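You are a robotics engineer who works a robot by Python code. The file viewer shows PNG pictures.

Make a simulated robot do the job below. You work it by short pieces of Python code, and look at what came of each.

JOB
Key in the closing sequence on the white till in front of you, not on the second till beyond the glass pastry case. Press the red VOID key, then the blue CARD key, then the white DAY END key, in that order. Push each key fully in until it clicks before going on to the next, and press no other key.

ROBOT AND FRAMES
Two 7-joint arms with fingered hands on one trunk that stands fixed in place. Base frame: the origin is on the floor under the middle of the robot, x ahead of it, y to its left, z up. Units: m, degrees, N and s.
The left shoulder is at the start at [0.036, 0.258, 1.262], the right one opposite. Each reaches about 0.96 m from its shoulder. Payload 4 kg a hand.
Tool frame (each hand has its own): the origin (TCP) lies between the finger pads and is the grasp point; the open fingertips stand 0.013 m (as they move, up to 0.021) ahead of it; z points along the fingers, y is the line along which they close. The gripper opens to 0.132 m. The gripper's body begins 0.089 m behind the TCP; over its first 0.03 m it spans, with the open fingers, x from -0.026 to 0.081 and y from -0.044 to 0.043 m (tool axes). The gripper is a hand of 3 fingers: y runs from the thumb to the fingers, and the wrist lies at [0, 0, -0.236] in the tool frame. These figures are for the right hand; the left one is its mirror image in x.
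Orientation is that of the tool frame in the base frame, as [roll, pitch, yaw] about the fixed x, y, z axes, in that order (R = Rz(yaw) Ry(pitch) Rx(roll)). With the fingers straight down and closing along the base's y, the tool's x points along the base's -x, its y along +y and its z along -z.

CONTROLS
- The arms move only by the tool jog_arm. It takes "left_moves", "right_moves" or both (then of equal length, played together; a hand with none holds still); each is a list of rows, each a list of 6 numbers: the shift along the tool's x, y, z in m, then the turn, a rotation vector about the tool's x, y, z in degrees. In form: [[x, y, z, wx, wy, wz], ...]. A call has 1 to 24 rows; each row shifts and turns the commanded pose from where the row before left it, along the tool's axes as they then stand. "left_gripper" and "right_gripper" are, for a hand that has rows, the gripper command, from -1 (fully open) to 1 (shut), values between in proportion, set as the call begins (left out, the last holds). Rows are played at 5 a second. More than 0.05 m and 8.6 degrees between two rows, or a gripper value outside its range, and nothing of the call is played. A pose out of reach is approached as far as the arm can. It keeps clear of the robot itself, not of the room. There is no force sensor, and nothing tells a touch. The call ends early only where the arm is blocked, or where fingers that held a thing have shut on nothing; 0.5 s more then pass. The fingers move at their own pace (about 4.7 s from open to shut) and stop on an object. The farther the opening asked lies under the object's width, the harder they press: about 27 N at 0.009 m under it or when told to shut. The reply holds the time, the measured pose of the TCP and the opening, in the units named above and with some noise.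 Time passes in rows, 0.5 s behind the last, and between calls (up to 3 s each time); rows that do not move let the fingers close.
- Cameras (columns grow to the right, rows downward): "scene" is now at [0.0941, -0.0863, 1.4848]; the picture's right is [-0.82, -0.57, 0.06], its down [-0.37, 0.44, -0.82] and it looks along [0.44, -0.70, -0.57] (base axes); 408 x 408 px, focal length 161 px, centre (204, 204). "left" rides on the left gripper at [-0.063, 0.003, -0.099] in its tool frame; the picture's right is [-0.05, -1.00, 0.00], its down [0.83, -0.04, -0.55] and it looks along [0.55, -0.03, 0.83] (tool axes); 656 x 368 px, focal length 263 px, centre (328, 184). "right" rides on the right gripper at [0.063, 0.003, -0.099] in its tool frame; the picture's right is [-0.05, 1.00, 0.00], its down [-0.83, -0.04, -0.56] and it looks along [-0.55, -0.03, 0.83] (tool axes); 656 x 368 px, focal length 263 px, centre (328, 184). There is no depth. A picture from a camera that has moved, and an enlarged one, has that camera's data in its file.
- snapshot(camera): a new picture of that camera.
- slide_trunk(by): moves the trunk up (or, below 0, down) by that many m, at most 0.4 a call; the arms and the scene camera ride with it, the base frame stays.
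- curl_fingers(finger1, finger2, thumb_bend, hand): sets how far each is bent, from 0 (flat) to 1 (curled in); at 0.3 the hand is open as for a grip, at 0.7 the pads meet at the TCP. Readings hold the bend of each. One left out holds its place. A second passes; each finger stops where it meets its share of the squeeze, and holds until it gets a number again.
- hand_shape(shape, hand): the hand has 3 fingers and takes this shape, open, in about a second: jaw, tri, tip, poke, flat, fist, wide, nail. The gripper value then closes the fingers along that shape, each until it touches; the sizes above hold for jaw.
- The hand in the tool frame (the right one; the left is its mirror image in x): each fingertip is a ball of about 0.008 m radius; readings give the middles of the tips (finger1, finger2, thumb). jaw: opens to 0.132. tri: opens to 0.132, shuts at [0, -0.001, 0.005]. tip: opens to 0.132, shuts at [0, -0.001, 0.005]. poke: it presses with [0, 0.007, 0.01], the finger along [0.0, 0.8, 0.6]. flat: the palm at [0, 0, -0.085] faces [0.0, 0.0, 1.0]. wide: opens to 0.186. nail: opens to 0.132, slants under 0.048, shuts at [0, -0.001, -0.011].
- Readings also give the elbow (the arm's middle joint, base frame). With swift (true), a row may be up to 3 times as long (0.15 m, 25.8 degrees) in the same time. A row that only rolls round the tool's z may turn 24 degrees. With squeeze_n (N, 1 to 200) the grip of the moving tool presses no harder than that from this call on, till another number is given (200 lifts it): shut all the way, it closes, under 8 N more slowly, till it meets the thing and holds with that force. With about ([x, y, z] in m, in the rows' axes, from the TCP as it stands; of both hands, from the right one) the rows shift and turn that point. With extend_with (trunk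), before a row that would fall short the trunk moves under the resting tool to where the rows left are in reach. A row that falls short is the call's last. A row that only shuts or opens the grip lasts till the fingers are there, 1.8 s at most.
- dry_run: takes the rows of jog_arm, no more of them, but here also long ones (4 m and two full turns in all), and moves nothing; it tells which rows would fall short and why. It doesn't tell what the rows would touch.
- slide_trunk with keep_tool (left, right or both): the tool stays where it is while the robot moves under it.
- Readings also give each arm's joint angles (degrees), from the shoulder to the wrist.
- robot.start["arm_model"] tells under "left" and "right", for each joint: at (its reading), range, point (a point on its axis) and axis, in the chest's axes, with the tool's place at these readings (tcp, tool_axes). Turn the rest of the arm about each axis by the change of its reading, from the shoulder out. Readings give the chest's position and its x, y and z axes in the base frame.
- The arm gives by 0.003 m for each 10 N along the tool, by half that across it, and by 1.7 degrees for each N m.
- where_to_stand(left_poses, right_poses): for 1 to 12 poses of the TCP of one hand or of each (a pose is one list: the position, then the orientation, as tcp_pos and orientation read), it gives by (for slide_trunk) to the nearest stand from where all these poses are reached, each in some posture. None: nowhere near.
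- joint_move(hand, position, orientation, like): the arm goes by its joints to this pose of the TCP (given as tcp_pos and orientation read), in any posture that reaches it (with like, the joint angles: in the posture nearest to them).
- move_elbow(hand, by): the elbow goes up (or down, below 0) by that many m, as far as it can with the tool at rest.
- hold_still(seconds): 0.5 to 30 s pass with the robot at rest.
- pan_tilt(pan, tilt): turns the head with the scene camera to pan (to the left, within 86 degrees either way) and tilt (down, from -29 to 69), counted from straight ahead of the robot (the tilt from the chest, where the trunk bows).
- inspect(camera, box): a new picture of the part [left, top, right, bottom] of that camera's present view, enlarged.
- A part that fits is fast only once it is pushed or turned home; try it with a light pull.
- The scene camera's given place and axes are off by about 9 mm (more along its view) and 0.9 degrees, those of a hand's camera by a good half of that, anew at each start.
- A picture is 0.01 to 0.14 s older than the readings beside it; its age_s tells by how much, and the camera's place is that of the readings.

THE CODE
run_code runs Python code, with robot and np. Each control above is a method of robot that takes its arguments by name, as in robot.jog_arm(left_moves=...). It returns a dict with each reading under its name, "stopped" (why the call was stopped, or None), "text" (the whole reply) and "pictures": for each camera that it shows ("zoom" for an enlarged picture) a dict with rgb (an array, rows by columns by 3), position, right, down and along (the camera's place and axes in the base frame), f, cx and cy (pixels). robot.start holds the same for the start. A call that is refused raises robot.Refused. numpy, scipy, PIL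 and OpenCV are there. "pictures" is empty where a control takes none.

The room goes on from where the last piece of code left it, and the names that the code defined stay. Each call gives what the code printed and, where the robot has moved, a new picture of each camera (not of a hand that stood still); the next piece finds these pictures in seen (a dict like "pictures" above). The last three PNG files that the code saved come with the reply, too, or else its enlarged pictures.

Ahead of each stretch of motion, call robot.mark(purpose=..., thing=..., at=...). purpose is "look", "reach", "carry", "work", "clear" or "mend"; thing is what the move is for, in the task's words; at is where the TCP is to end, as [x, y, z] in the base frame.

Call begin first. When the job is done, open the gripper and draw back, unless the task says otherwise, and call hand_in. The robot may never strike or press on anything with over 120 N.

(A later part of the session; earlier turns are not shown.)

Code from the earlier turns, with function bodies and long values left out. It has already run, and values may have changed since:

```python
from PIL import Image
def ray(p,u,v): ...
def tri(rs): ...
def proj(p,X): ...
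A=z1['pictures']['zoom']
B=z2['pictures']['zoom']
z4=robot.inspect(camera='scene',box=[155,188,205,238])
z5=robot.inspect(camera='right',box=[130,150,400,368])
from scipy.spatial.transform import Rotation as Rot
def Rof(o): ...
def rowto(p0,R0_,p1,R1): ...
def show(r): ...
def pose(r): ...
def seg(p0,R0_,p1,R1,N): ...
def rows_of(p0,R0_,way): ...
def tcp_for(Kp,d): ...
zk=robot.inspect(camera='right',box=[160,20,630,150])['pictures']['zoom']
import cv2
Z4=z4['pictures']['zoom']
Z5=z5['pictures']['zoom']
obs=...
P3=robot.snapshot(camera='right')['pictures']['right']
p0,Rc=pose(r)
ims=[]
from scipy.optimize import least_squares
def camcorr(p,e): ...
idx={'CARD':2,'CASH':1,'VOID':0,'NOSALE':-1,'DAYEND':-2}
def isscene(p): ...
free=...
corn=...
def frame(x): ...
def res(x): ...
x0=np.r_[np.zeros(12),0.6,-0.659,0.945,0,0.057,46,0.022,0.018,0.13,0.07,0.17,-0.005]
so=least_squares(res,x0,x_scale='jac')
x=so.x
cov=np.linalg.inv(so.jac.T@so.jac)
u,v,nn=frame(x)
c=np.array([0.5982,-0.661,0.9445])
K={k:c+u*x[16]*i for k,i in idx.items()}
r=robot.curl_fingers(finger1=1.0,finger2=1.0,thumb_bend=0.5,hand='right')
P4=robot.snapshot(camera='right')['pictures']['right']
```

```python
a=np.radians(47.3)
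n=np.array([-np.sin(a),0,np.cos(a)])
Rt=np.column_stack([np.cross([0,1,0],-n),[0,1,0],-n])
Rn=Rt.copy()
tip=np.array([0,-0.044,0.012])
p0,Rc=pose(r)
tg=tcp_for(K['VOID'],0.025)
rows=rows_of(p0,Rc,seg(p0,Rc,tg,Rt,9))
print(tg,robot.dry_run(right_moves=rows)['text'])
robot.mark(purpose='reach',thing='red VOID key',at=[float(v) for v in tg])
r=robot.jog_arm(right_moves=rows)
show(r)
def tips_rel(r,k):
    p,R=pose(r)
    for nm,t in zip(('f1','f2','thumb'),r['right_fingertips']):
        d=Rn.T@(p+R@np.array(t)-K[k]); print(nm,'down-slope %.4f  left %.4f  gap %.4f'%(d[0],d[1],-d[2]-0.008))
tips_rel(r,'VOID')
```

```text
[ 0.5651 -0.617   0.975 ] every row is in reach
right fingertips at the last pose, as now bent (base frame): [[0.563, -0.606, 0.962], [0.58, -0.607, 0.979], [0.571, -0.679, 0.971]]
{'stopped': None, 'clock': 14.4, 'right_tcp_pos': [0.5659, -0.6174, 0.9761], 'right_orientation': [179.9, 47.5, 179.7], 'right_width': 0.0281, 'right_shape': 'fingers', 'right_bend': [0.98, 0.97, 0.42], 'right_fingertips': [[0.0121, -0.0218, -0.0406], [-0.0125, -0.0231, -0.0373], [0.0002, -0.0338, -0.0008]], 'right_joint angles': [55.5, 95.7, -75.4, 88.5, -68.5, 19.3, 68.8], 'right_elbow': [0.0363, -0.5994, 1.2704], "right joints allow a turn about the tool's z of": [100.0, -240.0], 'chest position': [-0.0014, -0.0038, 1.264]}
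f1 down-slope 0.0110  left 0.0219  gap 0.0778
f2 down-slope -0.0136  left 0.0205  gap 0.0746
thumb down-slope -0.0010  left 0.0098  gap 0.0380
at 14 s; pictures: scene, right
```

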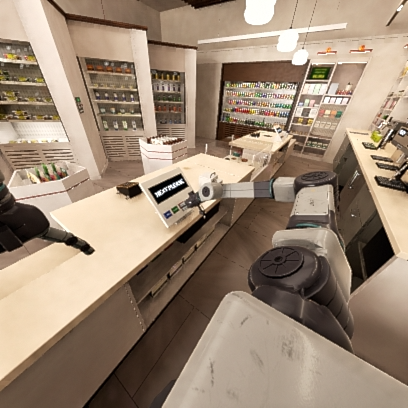

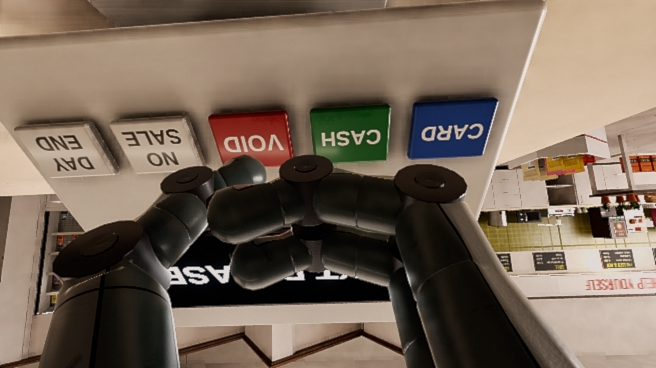

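```python
H0=seen['right']; rH0=r
tip=np.array(r['right_fingertips'][2])
p0,Rc=pose(r)
tg=tcp_for(K['VOID'],0.007)
robot.mark(purpose='reach',thing='red VOID key',at=[float(v) for v in tg])
r=robot.jog_arm(right_moves=rows_of(p0,Rc,seg(p0,Rc,tg,Rt,6)))
show(r);tips_rel(r,'VOID')
def look(name,box=[130,90,400,242],sbox=[150,180,218,248]):
    f=robot.snapshot(camera='right')['pictures']['right']
    q=robot.inspect(camera='right',box=box)['pictures']['zoom']
    sc=robot.inspect(camera='scene',box=sbox)['pictures']['zoom']
    Image.fromarray(((q['rgb']/255.)**0.7*255).astype(np.uint8)).resize((1312,736),Image.LANCZOS).save(name+'_h.png')
    Image.fromarray(sc['rgb']).resize((816,816),Image.LANCZOS).save(name+'_s.png')
    return dict(full=f,zoom=q,scene=sc,r=r)
L1=look('v0')
```

```text
{'stopped': None, 'clock': 16.2, 'right_tcp_pos': [0.5873, -0.6272, 0.954], 'right_orientation': [-179.9, 47.0, 179.9], 'right_width': 0.0298, 'right_shape': 'fingers', 'right_bend': [1.0, 1.0, 0.44], 'right_fingertips': [[0.0119, -0.0226, -0.0442], [-0.0119, -0.0217, -0.0441], [0.0007, -0.0321, -0.0017]], 'right_joint angles': [55.2, 90.5, -75.6, 82.1, -66.3, 19.8, 64.9], 'right_elbow': [0.0625, -0.5999, 1.2492], "right joints allow a turn about the tool's z of": [110.0, -230.0], 'chest position': [-0.0014, -0.0038, 1.264]}
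f1 down-slope 0.0121  left 0.0113  gap 0.0508
f2 down-slope -0.0117  left 0.0122  gap 0.0506
thumb down-slope 0.0011  left 0.0017  gap 0.0083
at 16 s; pictures: scene, right, v0_h.png, v0_s.png
```

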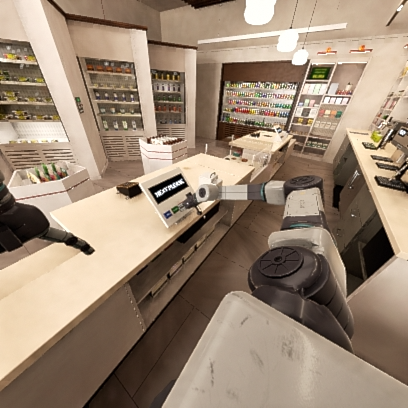

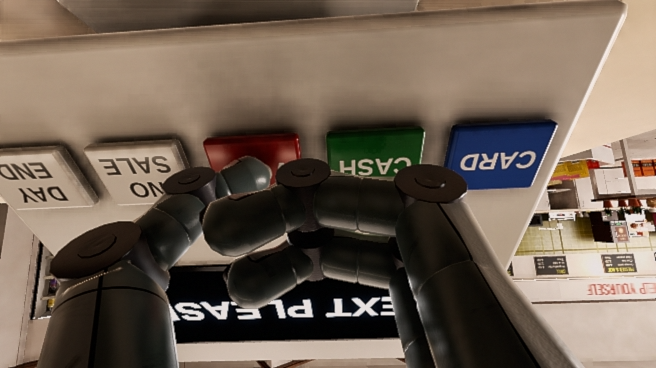

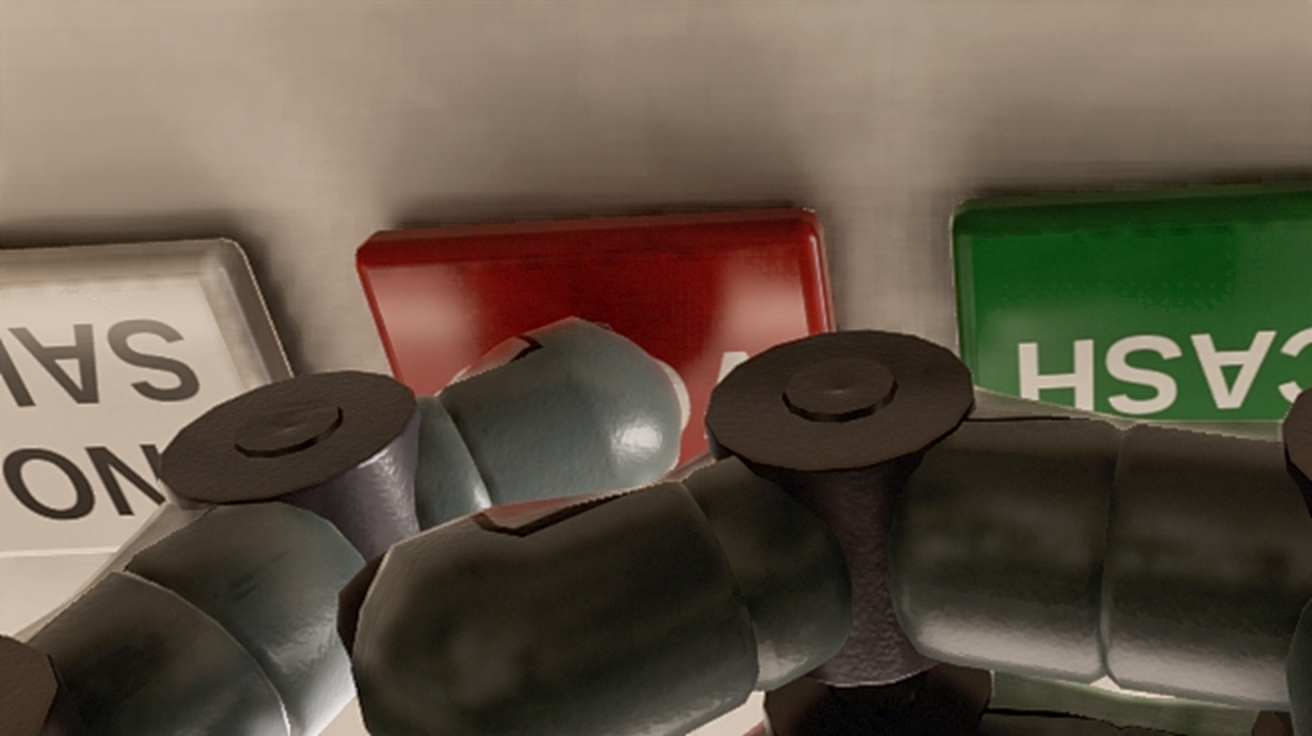

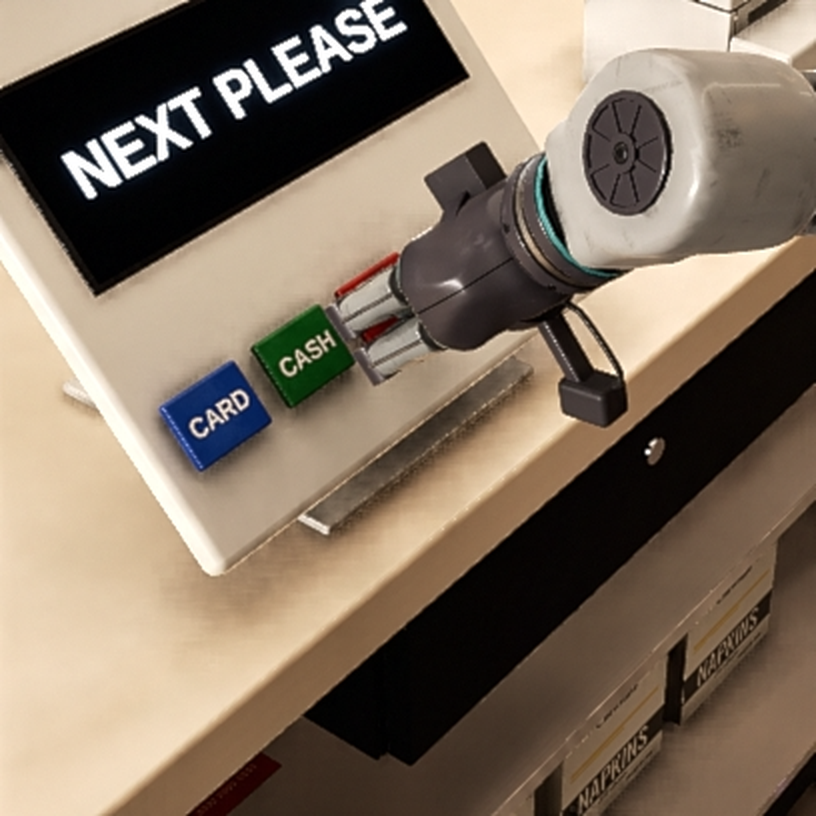

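```python
tip=np.array([0.0003,-0.0321,-0.0017])
off=np.array([0,0.002,0])
p0,Rc=pose(r)
tg=tcp_for(K['VOID']+off,-0.0065)
robot.mark(purpose='work',thing='red VOID key',at=[float(v) for v in tg])
def line_rows(d,N):
    s_=0.5-0.5*np.cos(np.pi*np.arange(N+1)/N)
    return [[float(v) for v in np.array(d)*w]+[0,0,0] for w in np.diff(s_)]
r=robot.jog_arm(right_moves=line_rows([0,0,0.0148],6))
show(r);tips_rel(r,'VOID')
L2=look('v1')
```

```text
{'stopped': None, 'clock': 17.5, 'right_tcp_pos': [0.5951, -0.6294, 0.9473], 'right_orientation': [-179.3, 47.4, 179.9], 'right_width': 0.0266, 'right_shape': 'fingers', 'right_bend': [1.0, 1.0, 0.49], 'right_fingertips': [[0.0119, -0.0226, -0.0442], [-0.0119, -0.0217, -0.0441], [0.0001, -0.0294, -0.0048]], 'right_joint angles': [55.1, 88.5, -75.5, 79.8, -66.9, 19.5, 64.9], 'right_elbow': [0.0719, -0.5983, 1.2434], "right joints allow a turn about the tool's z of": [110.0, -230.0], 'chest position': [-0.003, -0.0027, 1.2634]}
f1 down-slope 0.0120  left 0.0096  gap 0.0407
f2 down-slope -0.0118  left 0.0105  gap 0.0406
thumb down-slope 0.0002  left 0.0023  gap 0.0014
at 17 s; pictures: scene, right, v1_h.png, v1_s.png
```

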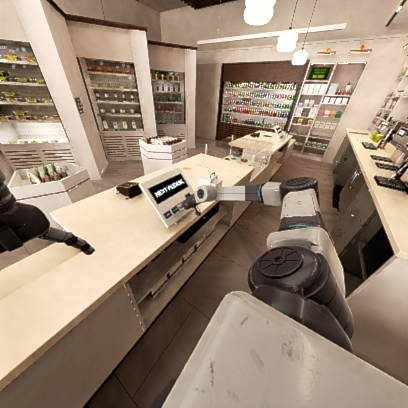

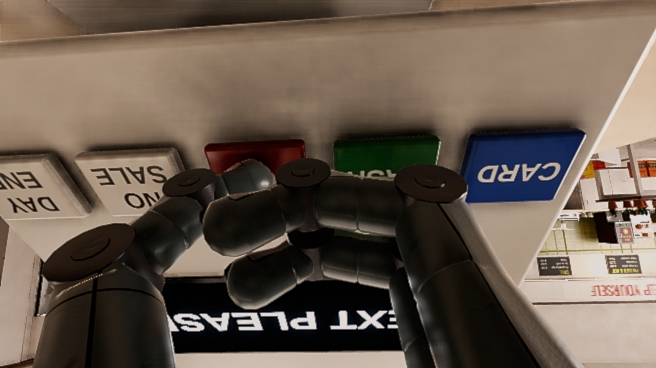

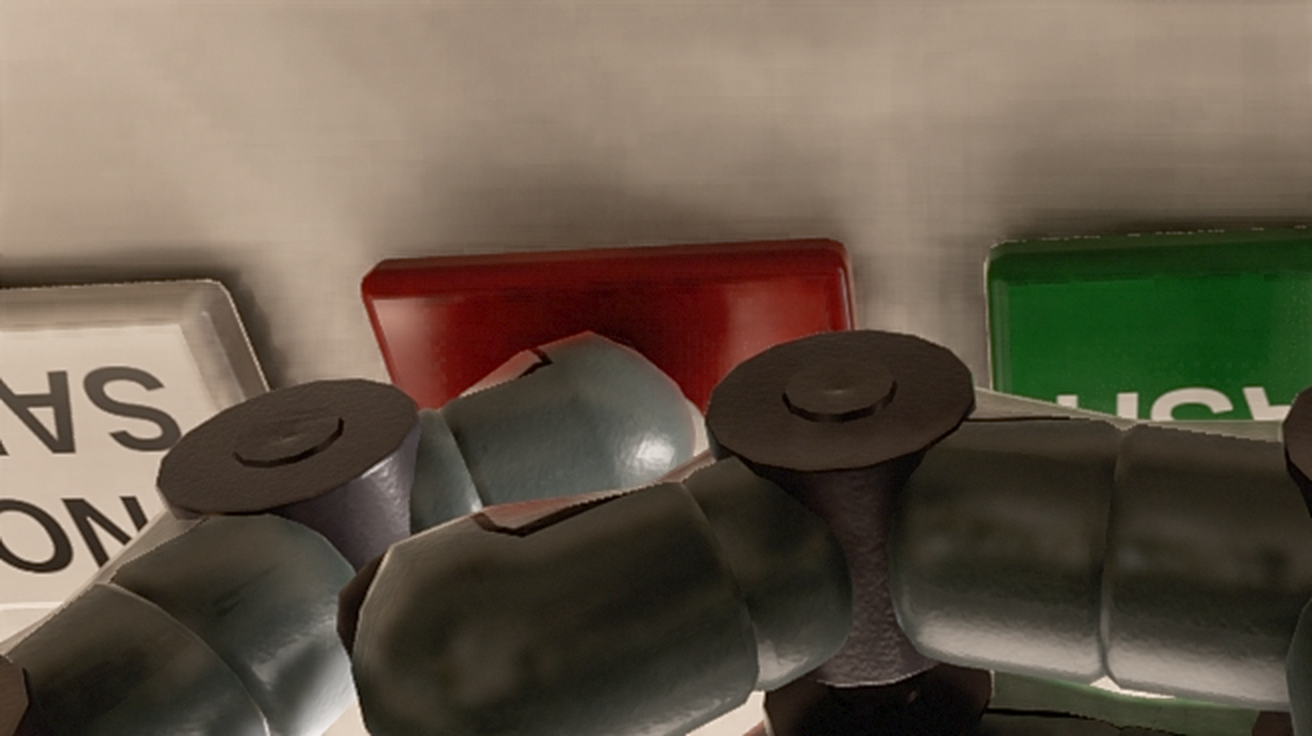

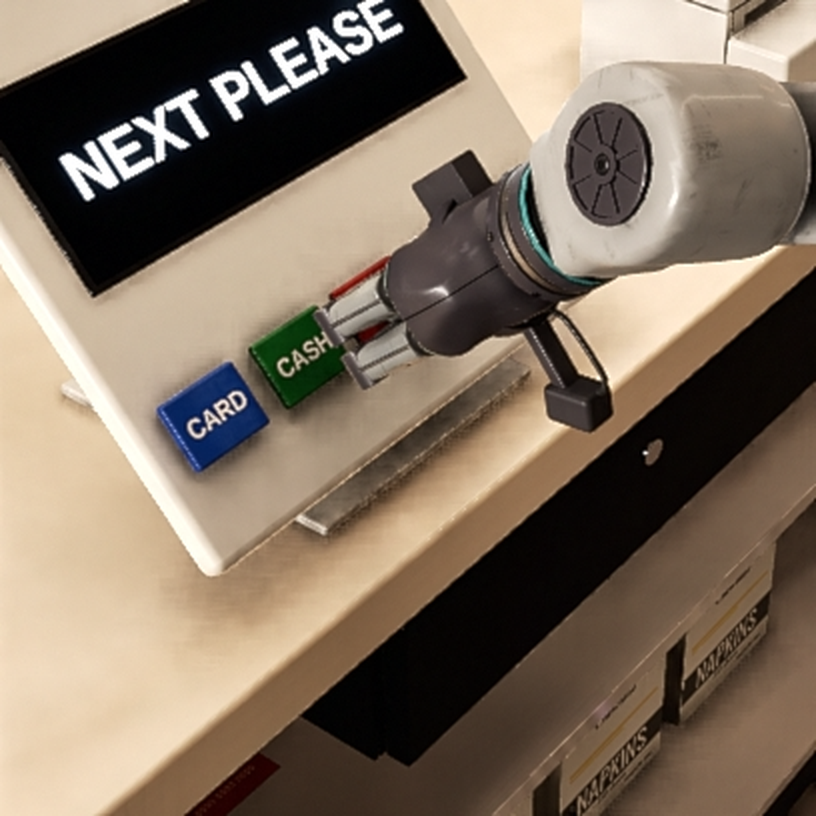

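```python
def crop(L,box,sc=4):
    im=(L['zoom']['rgb']/255.)**0.55
    return np.array(Image.fromarray((im*255).astype(np.uint8)).crop(box).resize(((box[2]-box[0])*sc,(box[3]-box[1])*sc),Image.BICUBIC))
Image.fromarray(np.vstack([crop(L1,(60,80,560,180),3),crop(L2,(60,95,560,195),3)])).save('cmp.png')
q=robot.inspect(camera='right',box=[265,110,375,172])['pictures']['zoom']
Image.fromarray(((q['rgb']/255.)**0.55*255).astype(np.uint8)).resize((1312,736),Image.LANCZOS).save('c1.png')
q=robot.inspect(camera='right',box=[10,135,230,225])['pictures']['zoom']
Image.fromarray(((q['rgb']/255.)**0.55*255).astype(np.uint8)).resize((1312,736),Image.LANCZOS).save('c2.png')
```

```text
at 17 s; pictures: cmp.png, c1.png, c2.png
```

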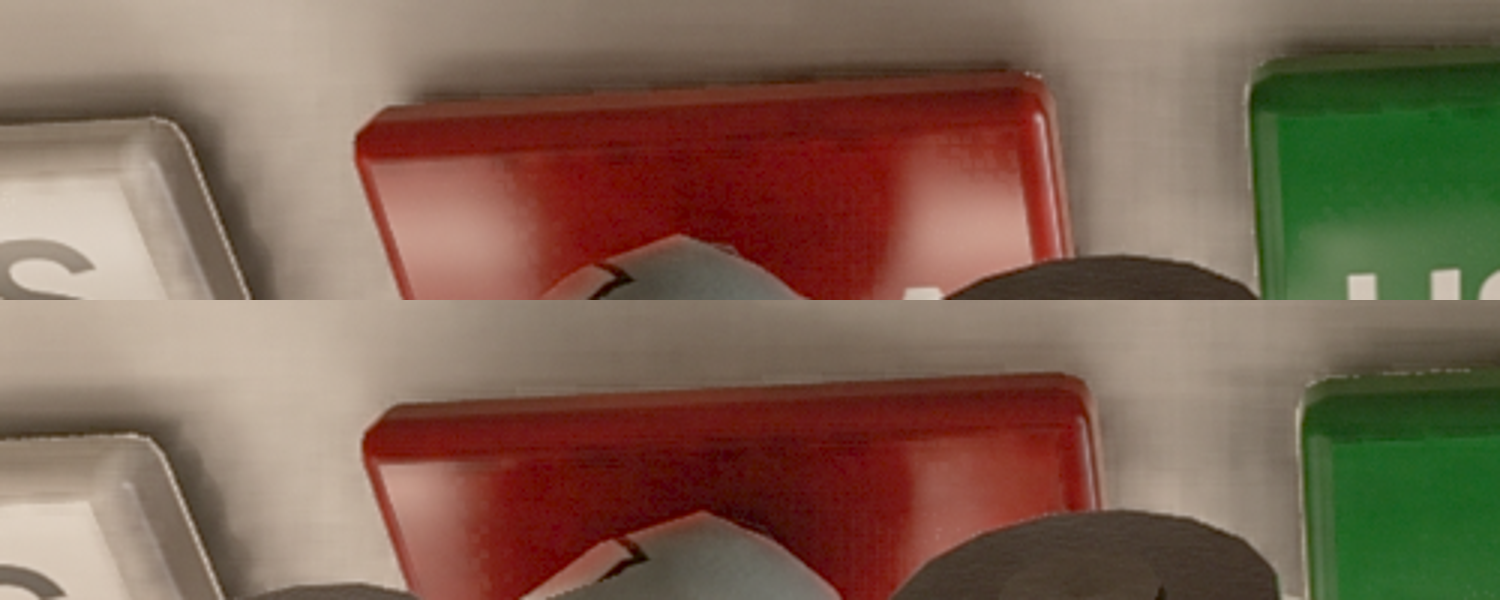

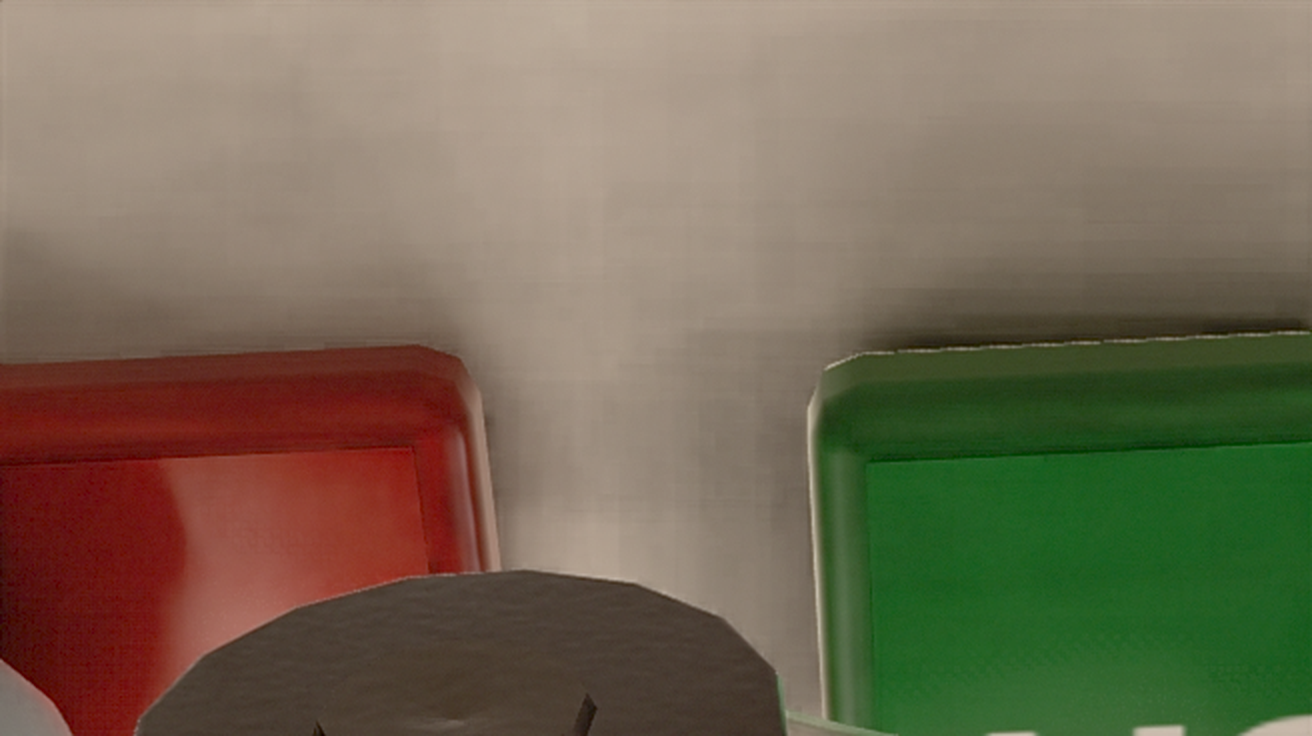

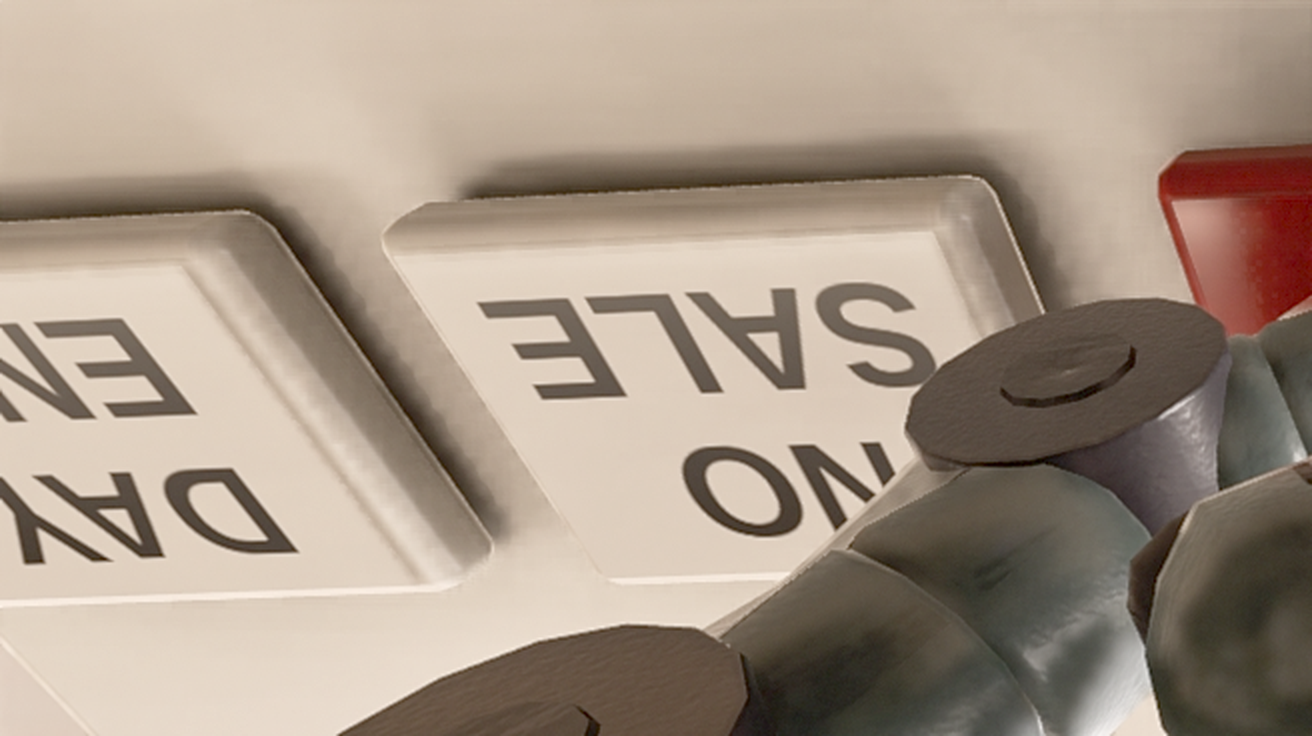

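```python
r=robot.jog_arm(right_moves=line_rows([0,0,0.0025],2))
show(r);tips_rel(r,'VOID')
L3=look('v2')
q=robot.inspect(camera='right',box=[265,110,375,172])['pictures']['zoom']
Image.fromarray(((q['rgb']/255.)**0.55*255).astype(np.uint8)).resize((1312,736),Image.LANCZOS).save('c1.png')
```

```text
{'stopped': None, 'clock': 18.1, 'right_tcp_pos': [0.5947, -0.6317, 0.9455], 'right_orientation': [-179.1, 47.3, 179.8], 'right_width': 0.0255, 'right_shape': 'fingers', 'right_bend': [1.0, 1.0, 0.5], 'right_fingertips': [[0.0119, -0.0226, -0.0442], [-0.0119, -0.0217, -0.0441], [0.0003, -0.0292, -0.0052]], 'right_joint angles': [55.1, 88.1, -75.5, 79.4, -67.2, 19.4, 65.2], 'right_elbow': [0.0738, -0.5964, 1.2438], "right joints allow a turn about the tool's z of": [110.0, -230.0], 'chest position': [-0.004, -0.0015, 1.2637]}
f1 down-slope 0.0136  left 0.0075  gap 0.0399
f2 down-slope -0.0102  left 0.0084  gap 0.0397
thumb down-slope 0.0020  left 0.0002  gap 0.0010
at 18 s; pictures: scene, v2_h.png, v2_s.png, c1.png
```

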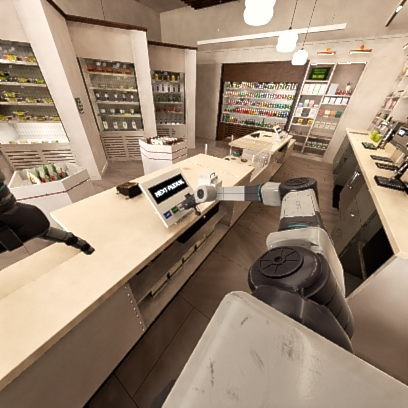

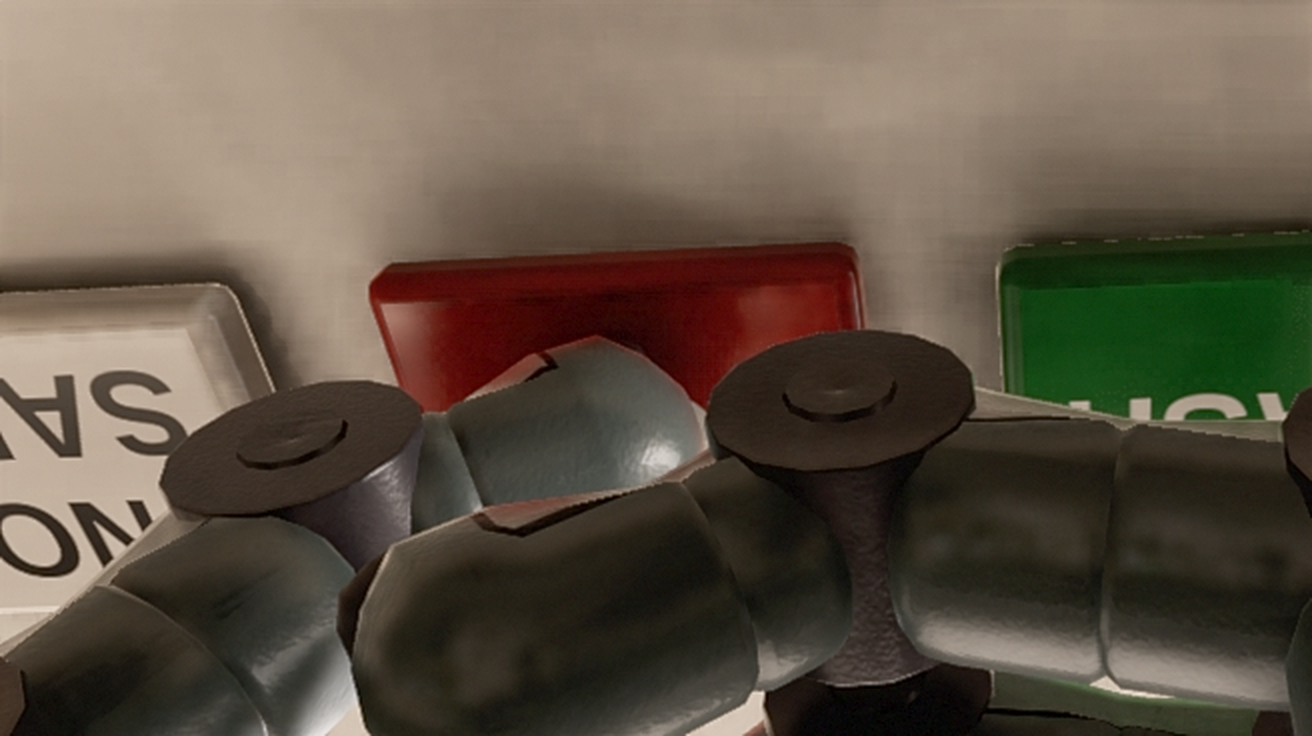

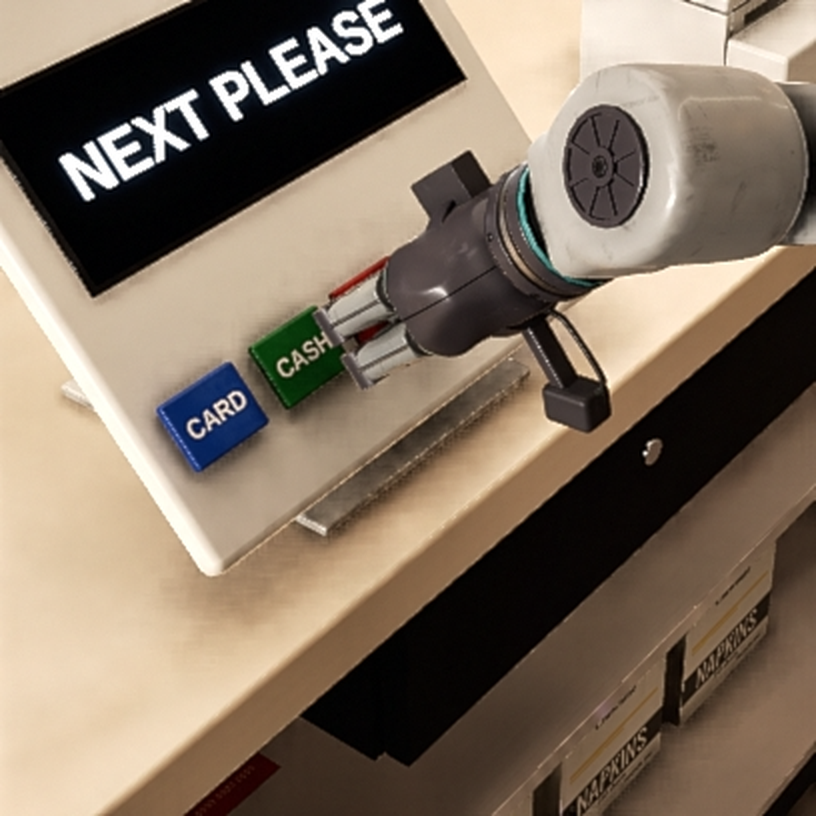

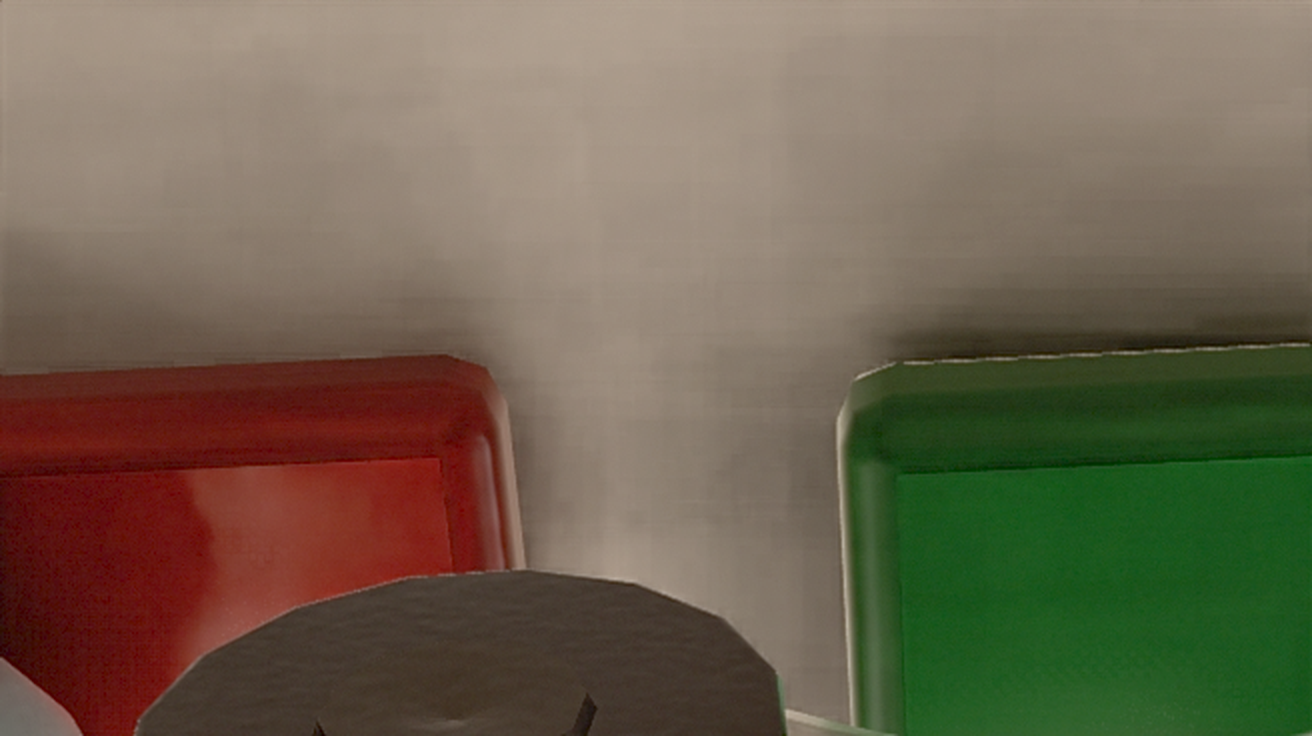

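```python
def arc_rows(dy,dz,h,N=13):
    # cubic Bezier in tool axes: straight out, across, straight in
    P=np.array([[0,0,0],[0,0,-h],[0,0,-h],[0,dy,-h],[0,dy,-h],[0,dy,dz]],float)
    from math import comb
    ts=np.linspace(0,1,N+1)
    pts=np.array([sum(comb(5,i)*t**i*(1-t)**(5-i)*P[i] for i in range(6)) for t in ts])
    return [[float(v) for v in d]+[0,0,0] for d in np.diff(pts,axis=0)],pts
rows,pts=arc_rows(0.1135,-0.023,0.042)
print(pts)
hv=tcp_for(K['CARD']+off,0.014)
print(robot.dry_run(right_moves=rows+[[0,0,0.022,0,0,0]])['text'])
robot.mark(purpose='reach',thing='blue CARD key',at=[float(v) for v in hv])
r=robot.jog_arm(right_moves=rows)
show(r);tips_rel(r,'CARD')
L4=look('c0')
```

```text
[[ 0.      0.      0.    ]
 [ 0.      0.0005 -0.0139]
 [ 0.      0.0032 -0.0238]
 [ 0.      0.0096 -0.0307]
 [ 0.      0.0197 -0.0353]
 [ 0.      0.0331 -0.0381]
 [ 0.      0.0486 -0.0397]
 [ 0.      0.0649 -0.0403]
 [ 0.      0.0804 -0.04  ]
 [ 0.      0.0938 -0.0389]
 [ 0.      0.1039 -0.0369]
 [ 0.      0.1103 -0.0338]
 [ 0.      0.113  -0.0293]
 [ 0.      0.1135 -0.023 ]]
every row is in reach
right fingertips at the last pose, as now bent (base frame): [[0.559, -0.536, 0.964], [0.575, -0.536, 0.981], [0.595, -0.543, 0.946]]
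{'stopped': None, 'clock': 21.0, 'right_tcp_pos': [0.5822, -0.5133, 0.958], 'right_orientation': [-179.9, 47.0, -179.5], 'right_width': 0.0277, 'right_shape': 'fingers', 'right_bend': [1.0, 1.0, 0.47], 'right_fingertips': [[0.0119, -0.0226, -0.0442], [-0.0119, -0.0217, -0.0441], [0.0003, -0.0303, -0.0033]], 'right_joint angles': [54.8, 90.0, -68.3, 98.5, -107.4, 26.2, 108.9], 'right_elbow': [0.0645, -0.5984, 1.2493], "right joints allow a turn about the tool's z of": [60.0, -280.0], 'chest position': [0.0001, -0.0037, 1.2627]}
f1 down-slope 0.0120  left 0.0114  gap 0.0566
f2 down-slope -0.0118  left 0.0124  gap 0.0563
thumb down-slope 0.0006  left 0.0039  gap 0.0156
at 21 s; pictures: scene, right, c0_h.png, c0_s.png
```

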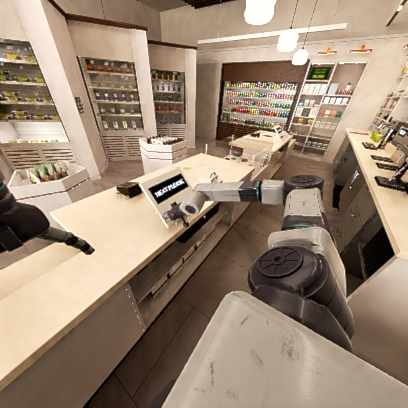

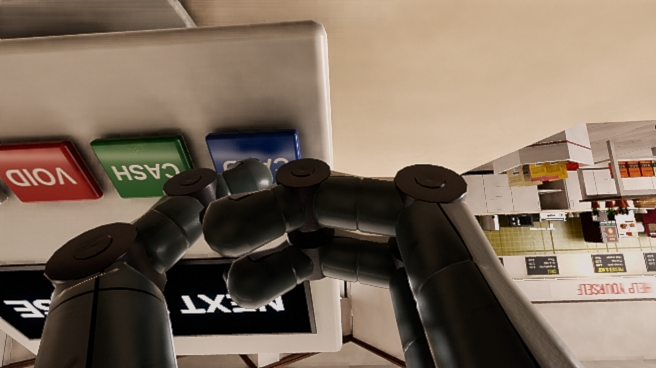

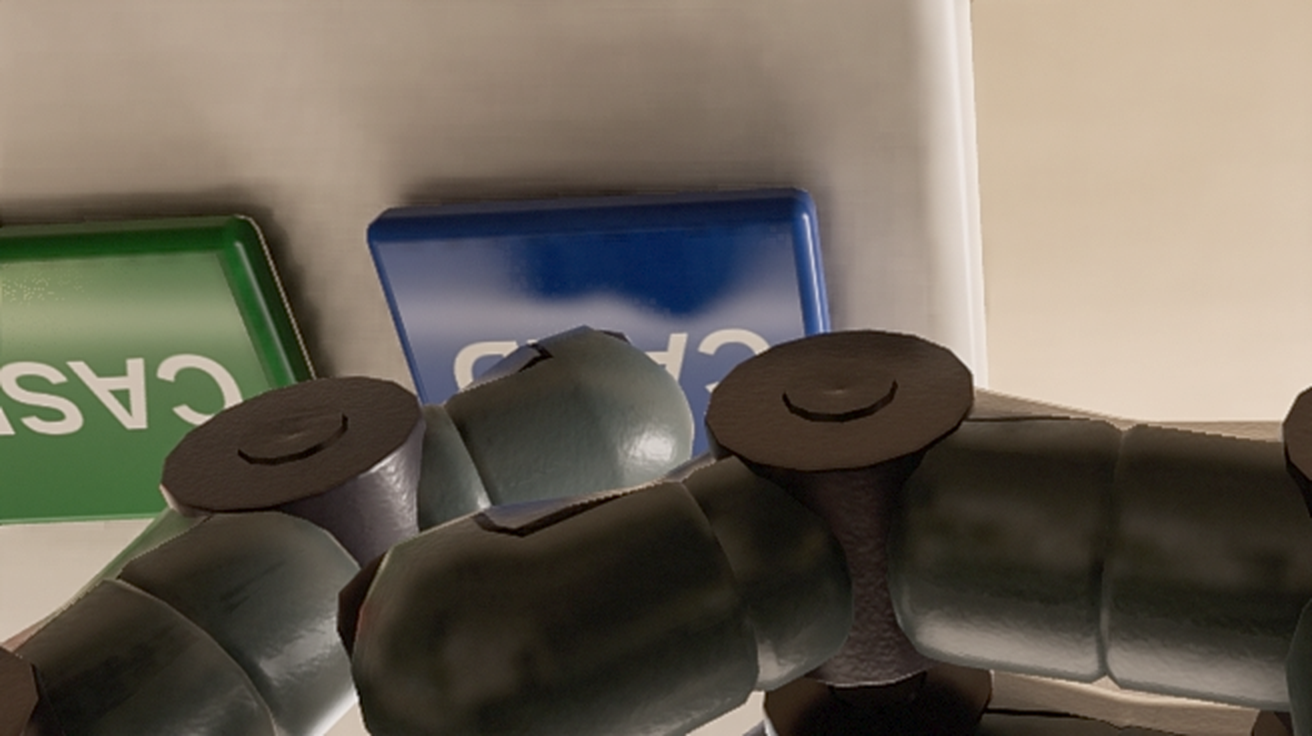

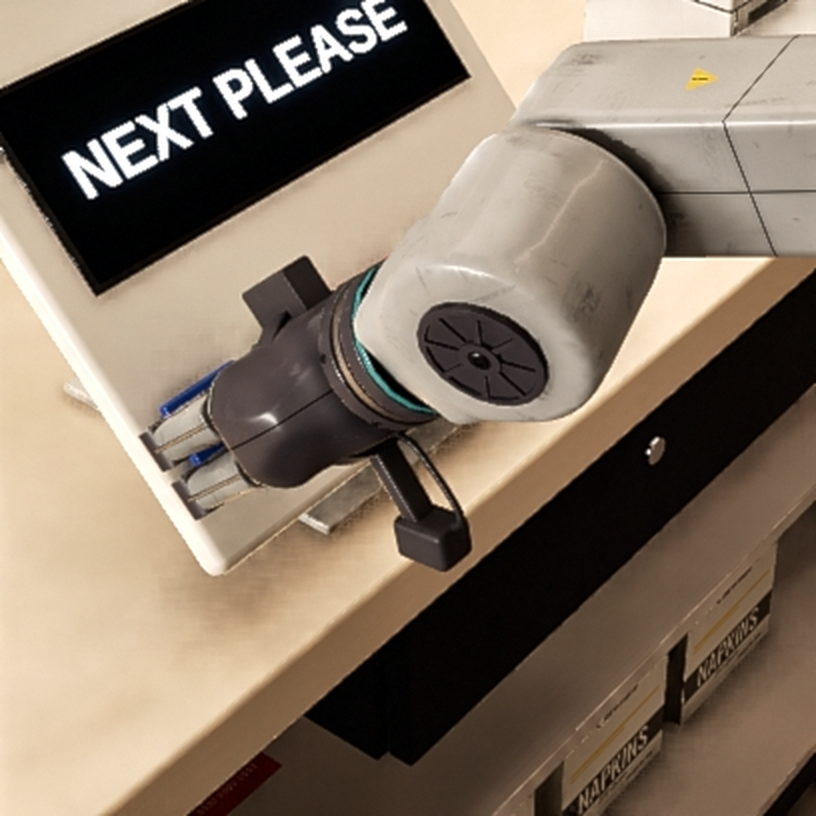

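```python
robot.mark(purpose='work',thing='blue CARD key',at=[float(v) for v in tcp_for(K['CARD']+off,-0.0075)])
r=robot.jog_arm(right_moves=line_rows([0,0,0.0215],7))
show(r);tips_rel(r,'CARD')
L5=look('c1')
q=robot.inspect(camera='right',box=[140,120,250,182])['pictures']['zoom']
Image.fromarray(((q['rgb']/255.)**0.55*255).astype(np.uint8)).resize((1312,736),Image.LANCZOS).save('c2.png')
```

```text
{'stopped': None, 'clock': 22.5, 'right_tcp_pos': [0.5943, -0.5156, 0.9466], 'right_orientation': [-179.5, 47.2, -179.5], 'right_width': 0.026, 'right_shape': 'fingers', 'right_bend': [1.0, 1.0, 0.5], 'right_fingertips': [[0.0119, -0.0226, -0.0442], [-0.0119, -0.0217, -0.0441], [0.0002, -0.0289, -0.0048]], 'right_joint angles': [54.5, 86.9, -68.1, 95.3, -108.7, 26.1, 108.9], 'right_elbow': [0.0788, -0.597, 1.2412], "right joints allow a turn about the tool's z of": [60.0, -280.0], 'chest position': [-0.0018, -0.0016, 1.2641]}
f1 down-slope 0.0123  left 0.0094  gap 0.0401
f2 down-slope -0.0115  left 0.0104  gap 0.0399
thumb down-slope 0.0007  left 0.0030  gap 0.0007
at 23 s; pictures: scene, right, c1_h.png, c1_s.png, c2.png
```

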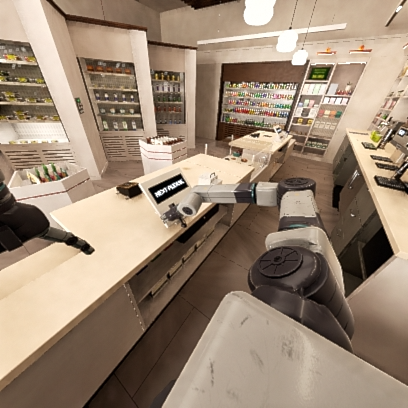

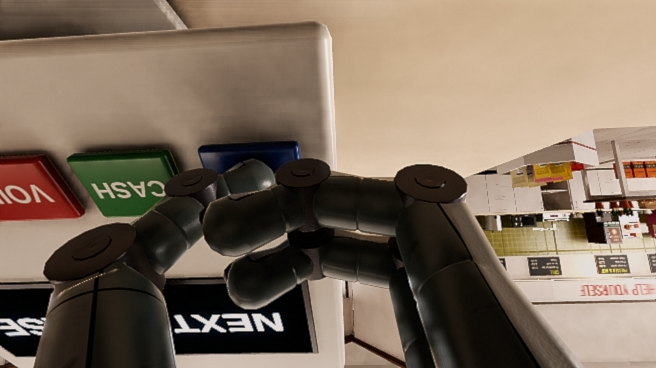

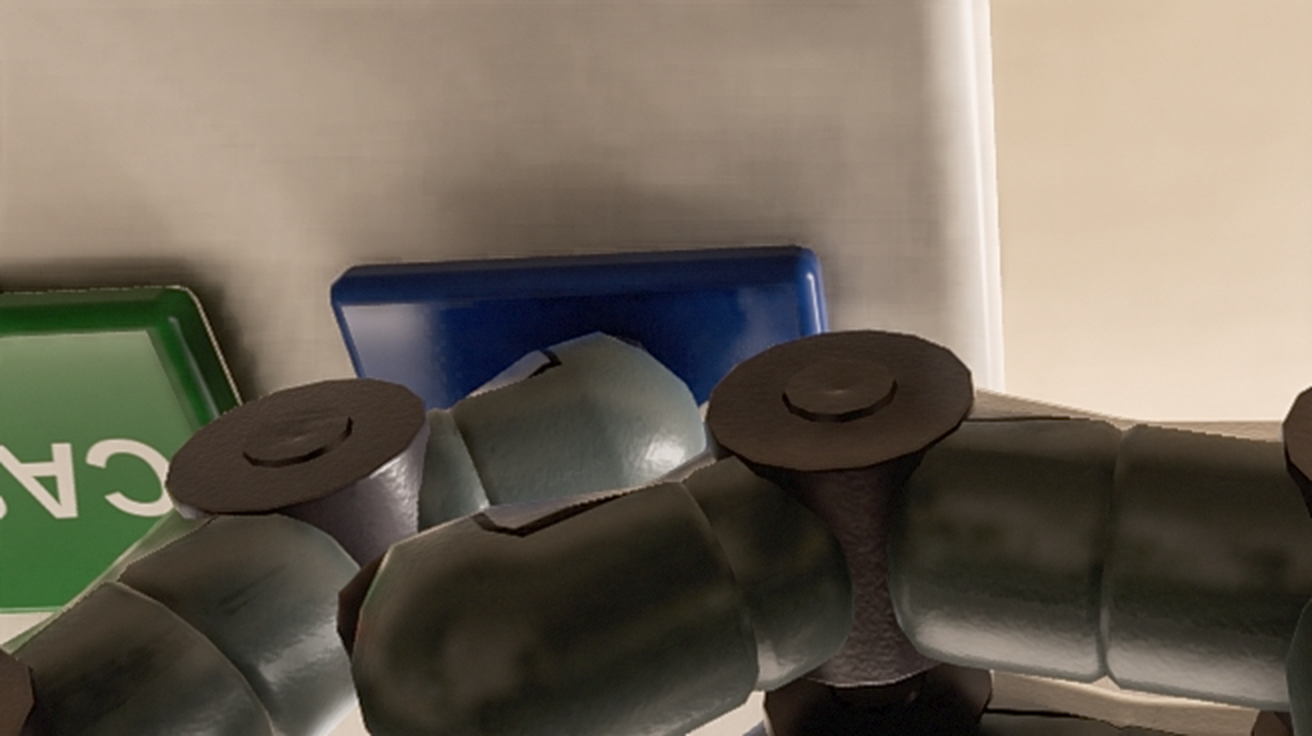

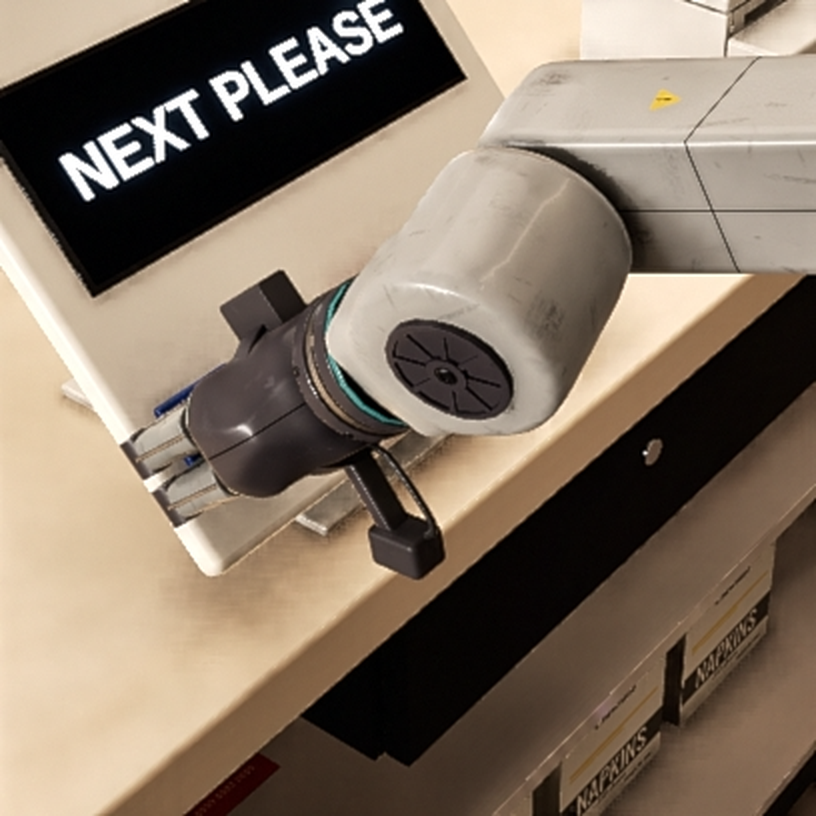

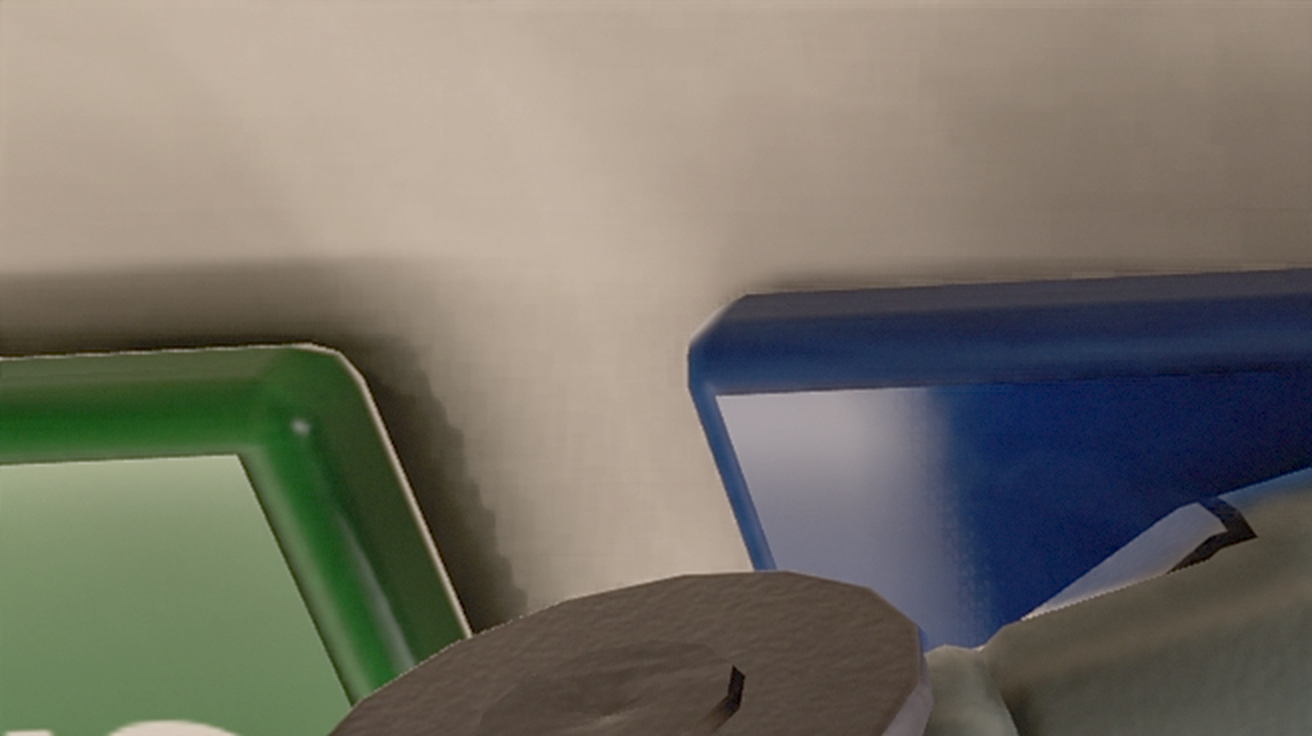

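```python
rows,pts=arc_rows(-0.2275,-0.0215,0.044,N=17)
hv=tcp_for(K['DAYEND']+off,0.014)
d=robot.dry_run(right_moves=rows+[[0,0,0.022,0,0,0]])['text'];print(d)
assert 'every row is in reach' in d
robot.mark(purpose='reach',thing='white DAY END key',at=[float(v) for v in hv])
r=robot.jog_arm(right_moves=rows)
show(r);tips_rel(r,'DAYEND')
L6=look('d0')
```

```text
every row is in reach
right fingertips at the last pose, as now bent (base frame): [[0.56, -0.763, 0.964], [0.576, -0.763, 0.981], [0.597, -0.77, 0.946]]
{'stopped': None, 'clock': 26.5, 'right_tcp_pos': [0.5853, -0.742, 0.9573], 'right_orientation': [-179.9, 47.0, -179.5], 'right_width': 0.0279, 'right_shape': 'fingers', 'right_bend': [1.0, 1.0, 0.47], 'right_fingertips': [[0.0119, -0.0226, -0.0442], [-0.0119, -0.0217, -0.0441], [0.0, -0.03, -0.0028]], 'right_joint angles': [52.4, 86.6, -75.2, 63.3, -35.1, 27.7, 30.5], 'right_elbow': [0.0761, -0.5928, 1.2357], "right joints allow a turn about the tool's z of": [140.0, -200.0], 'chest position': [-0.0002, -0.0032, 1.2637]}
f1 down-slope 0.0113  left 0.0096  gap 0.0548
f2 down-slope -0.0125  left 0.0106  gap 0.0546
thumb down-slope -0.0004  left 0.0025  gap 0.0133
at 26 s; pictures: scene, right, d0_h.png, d0_s.png
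```

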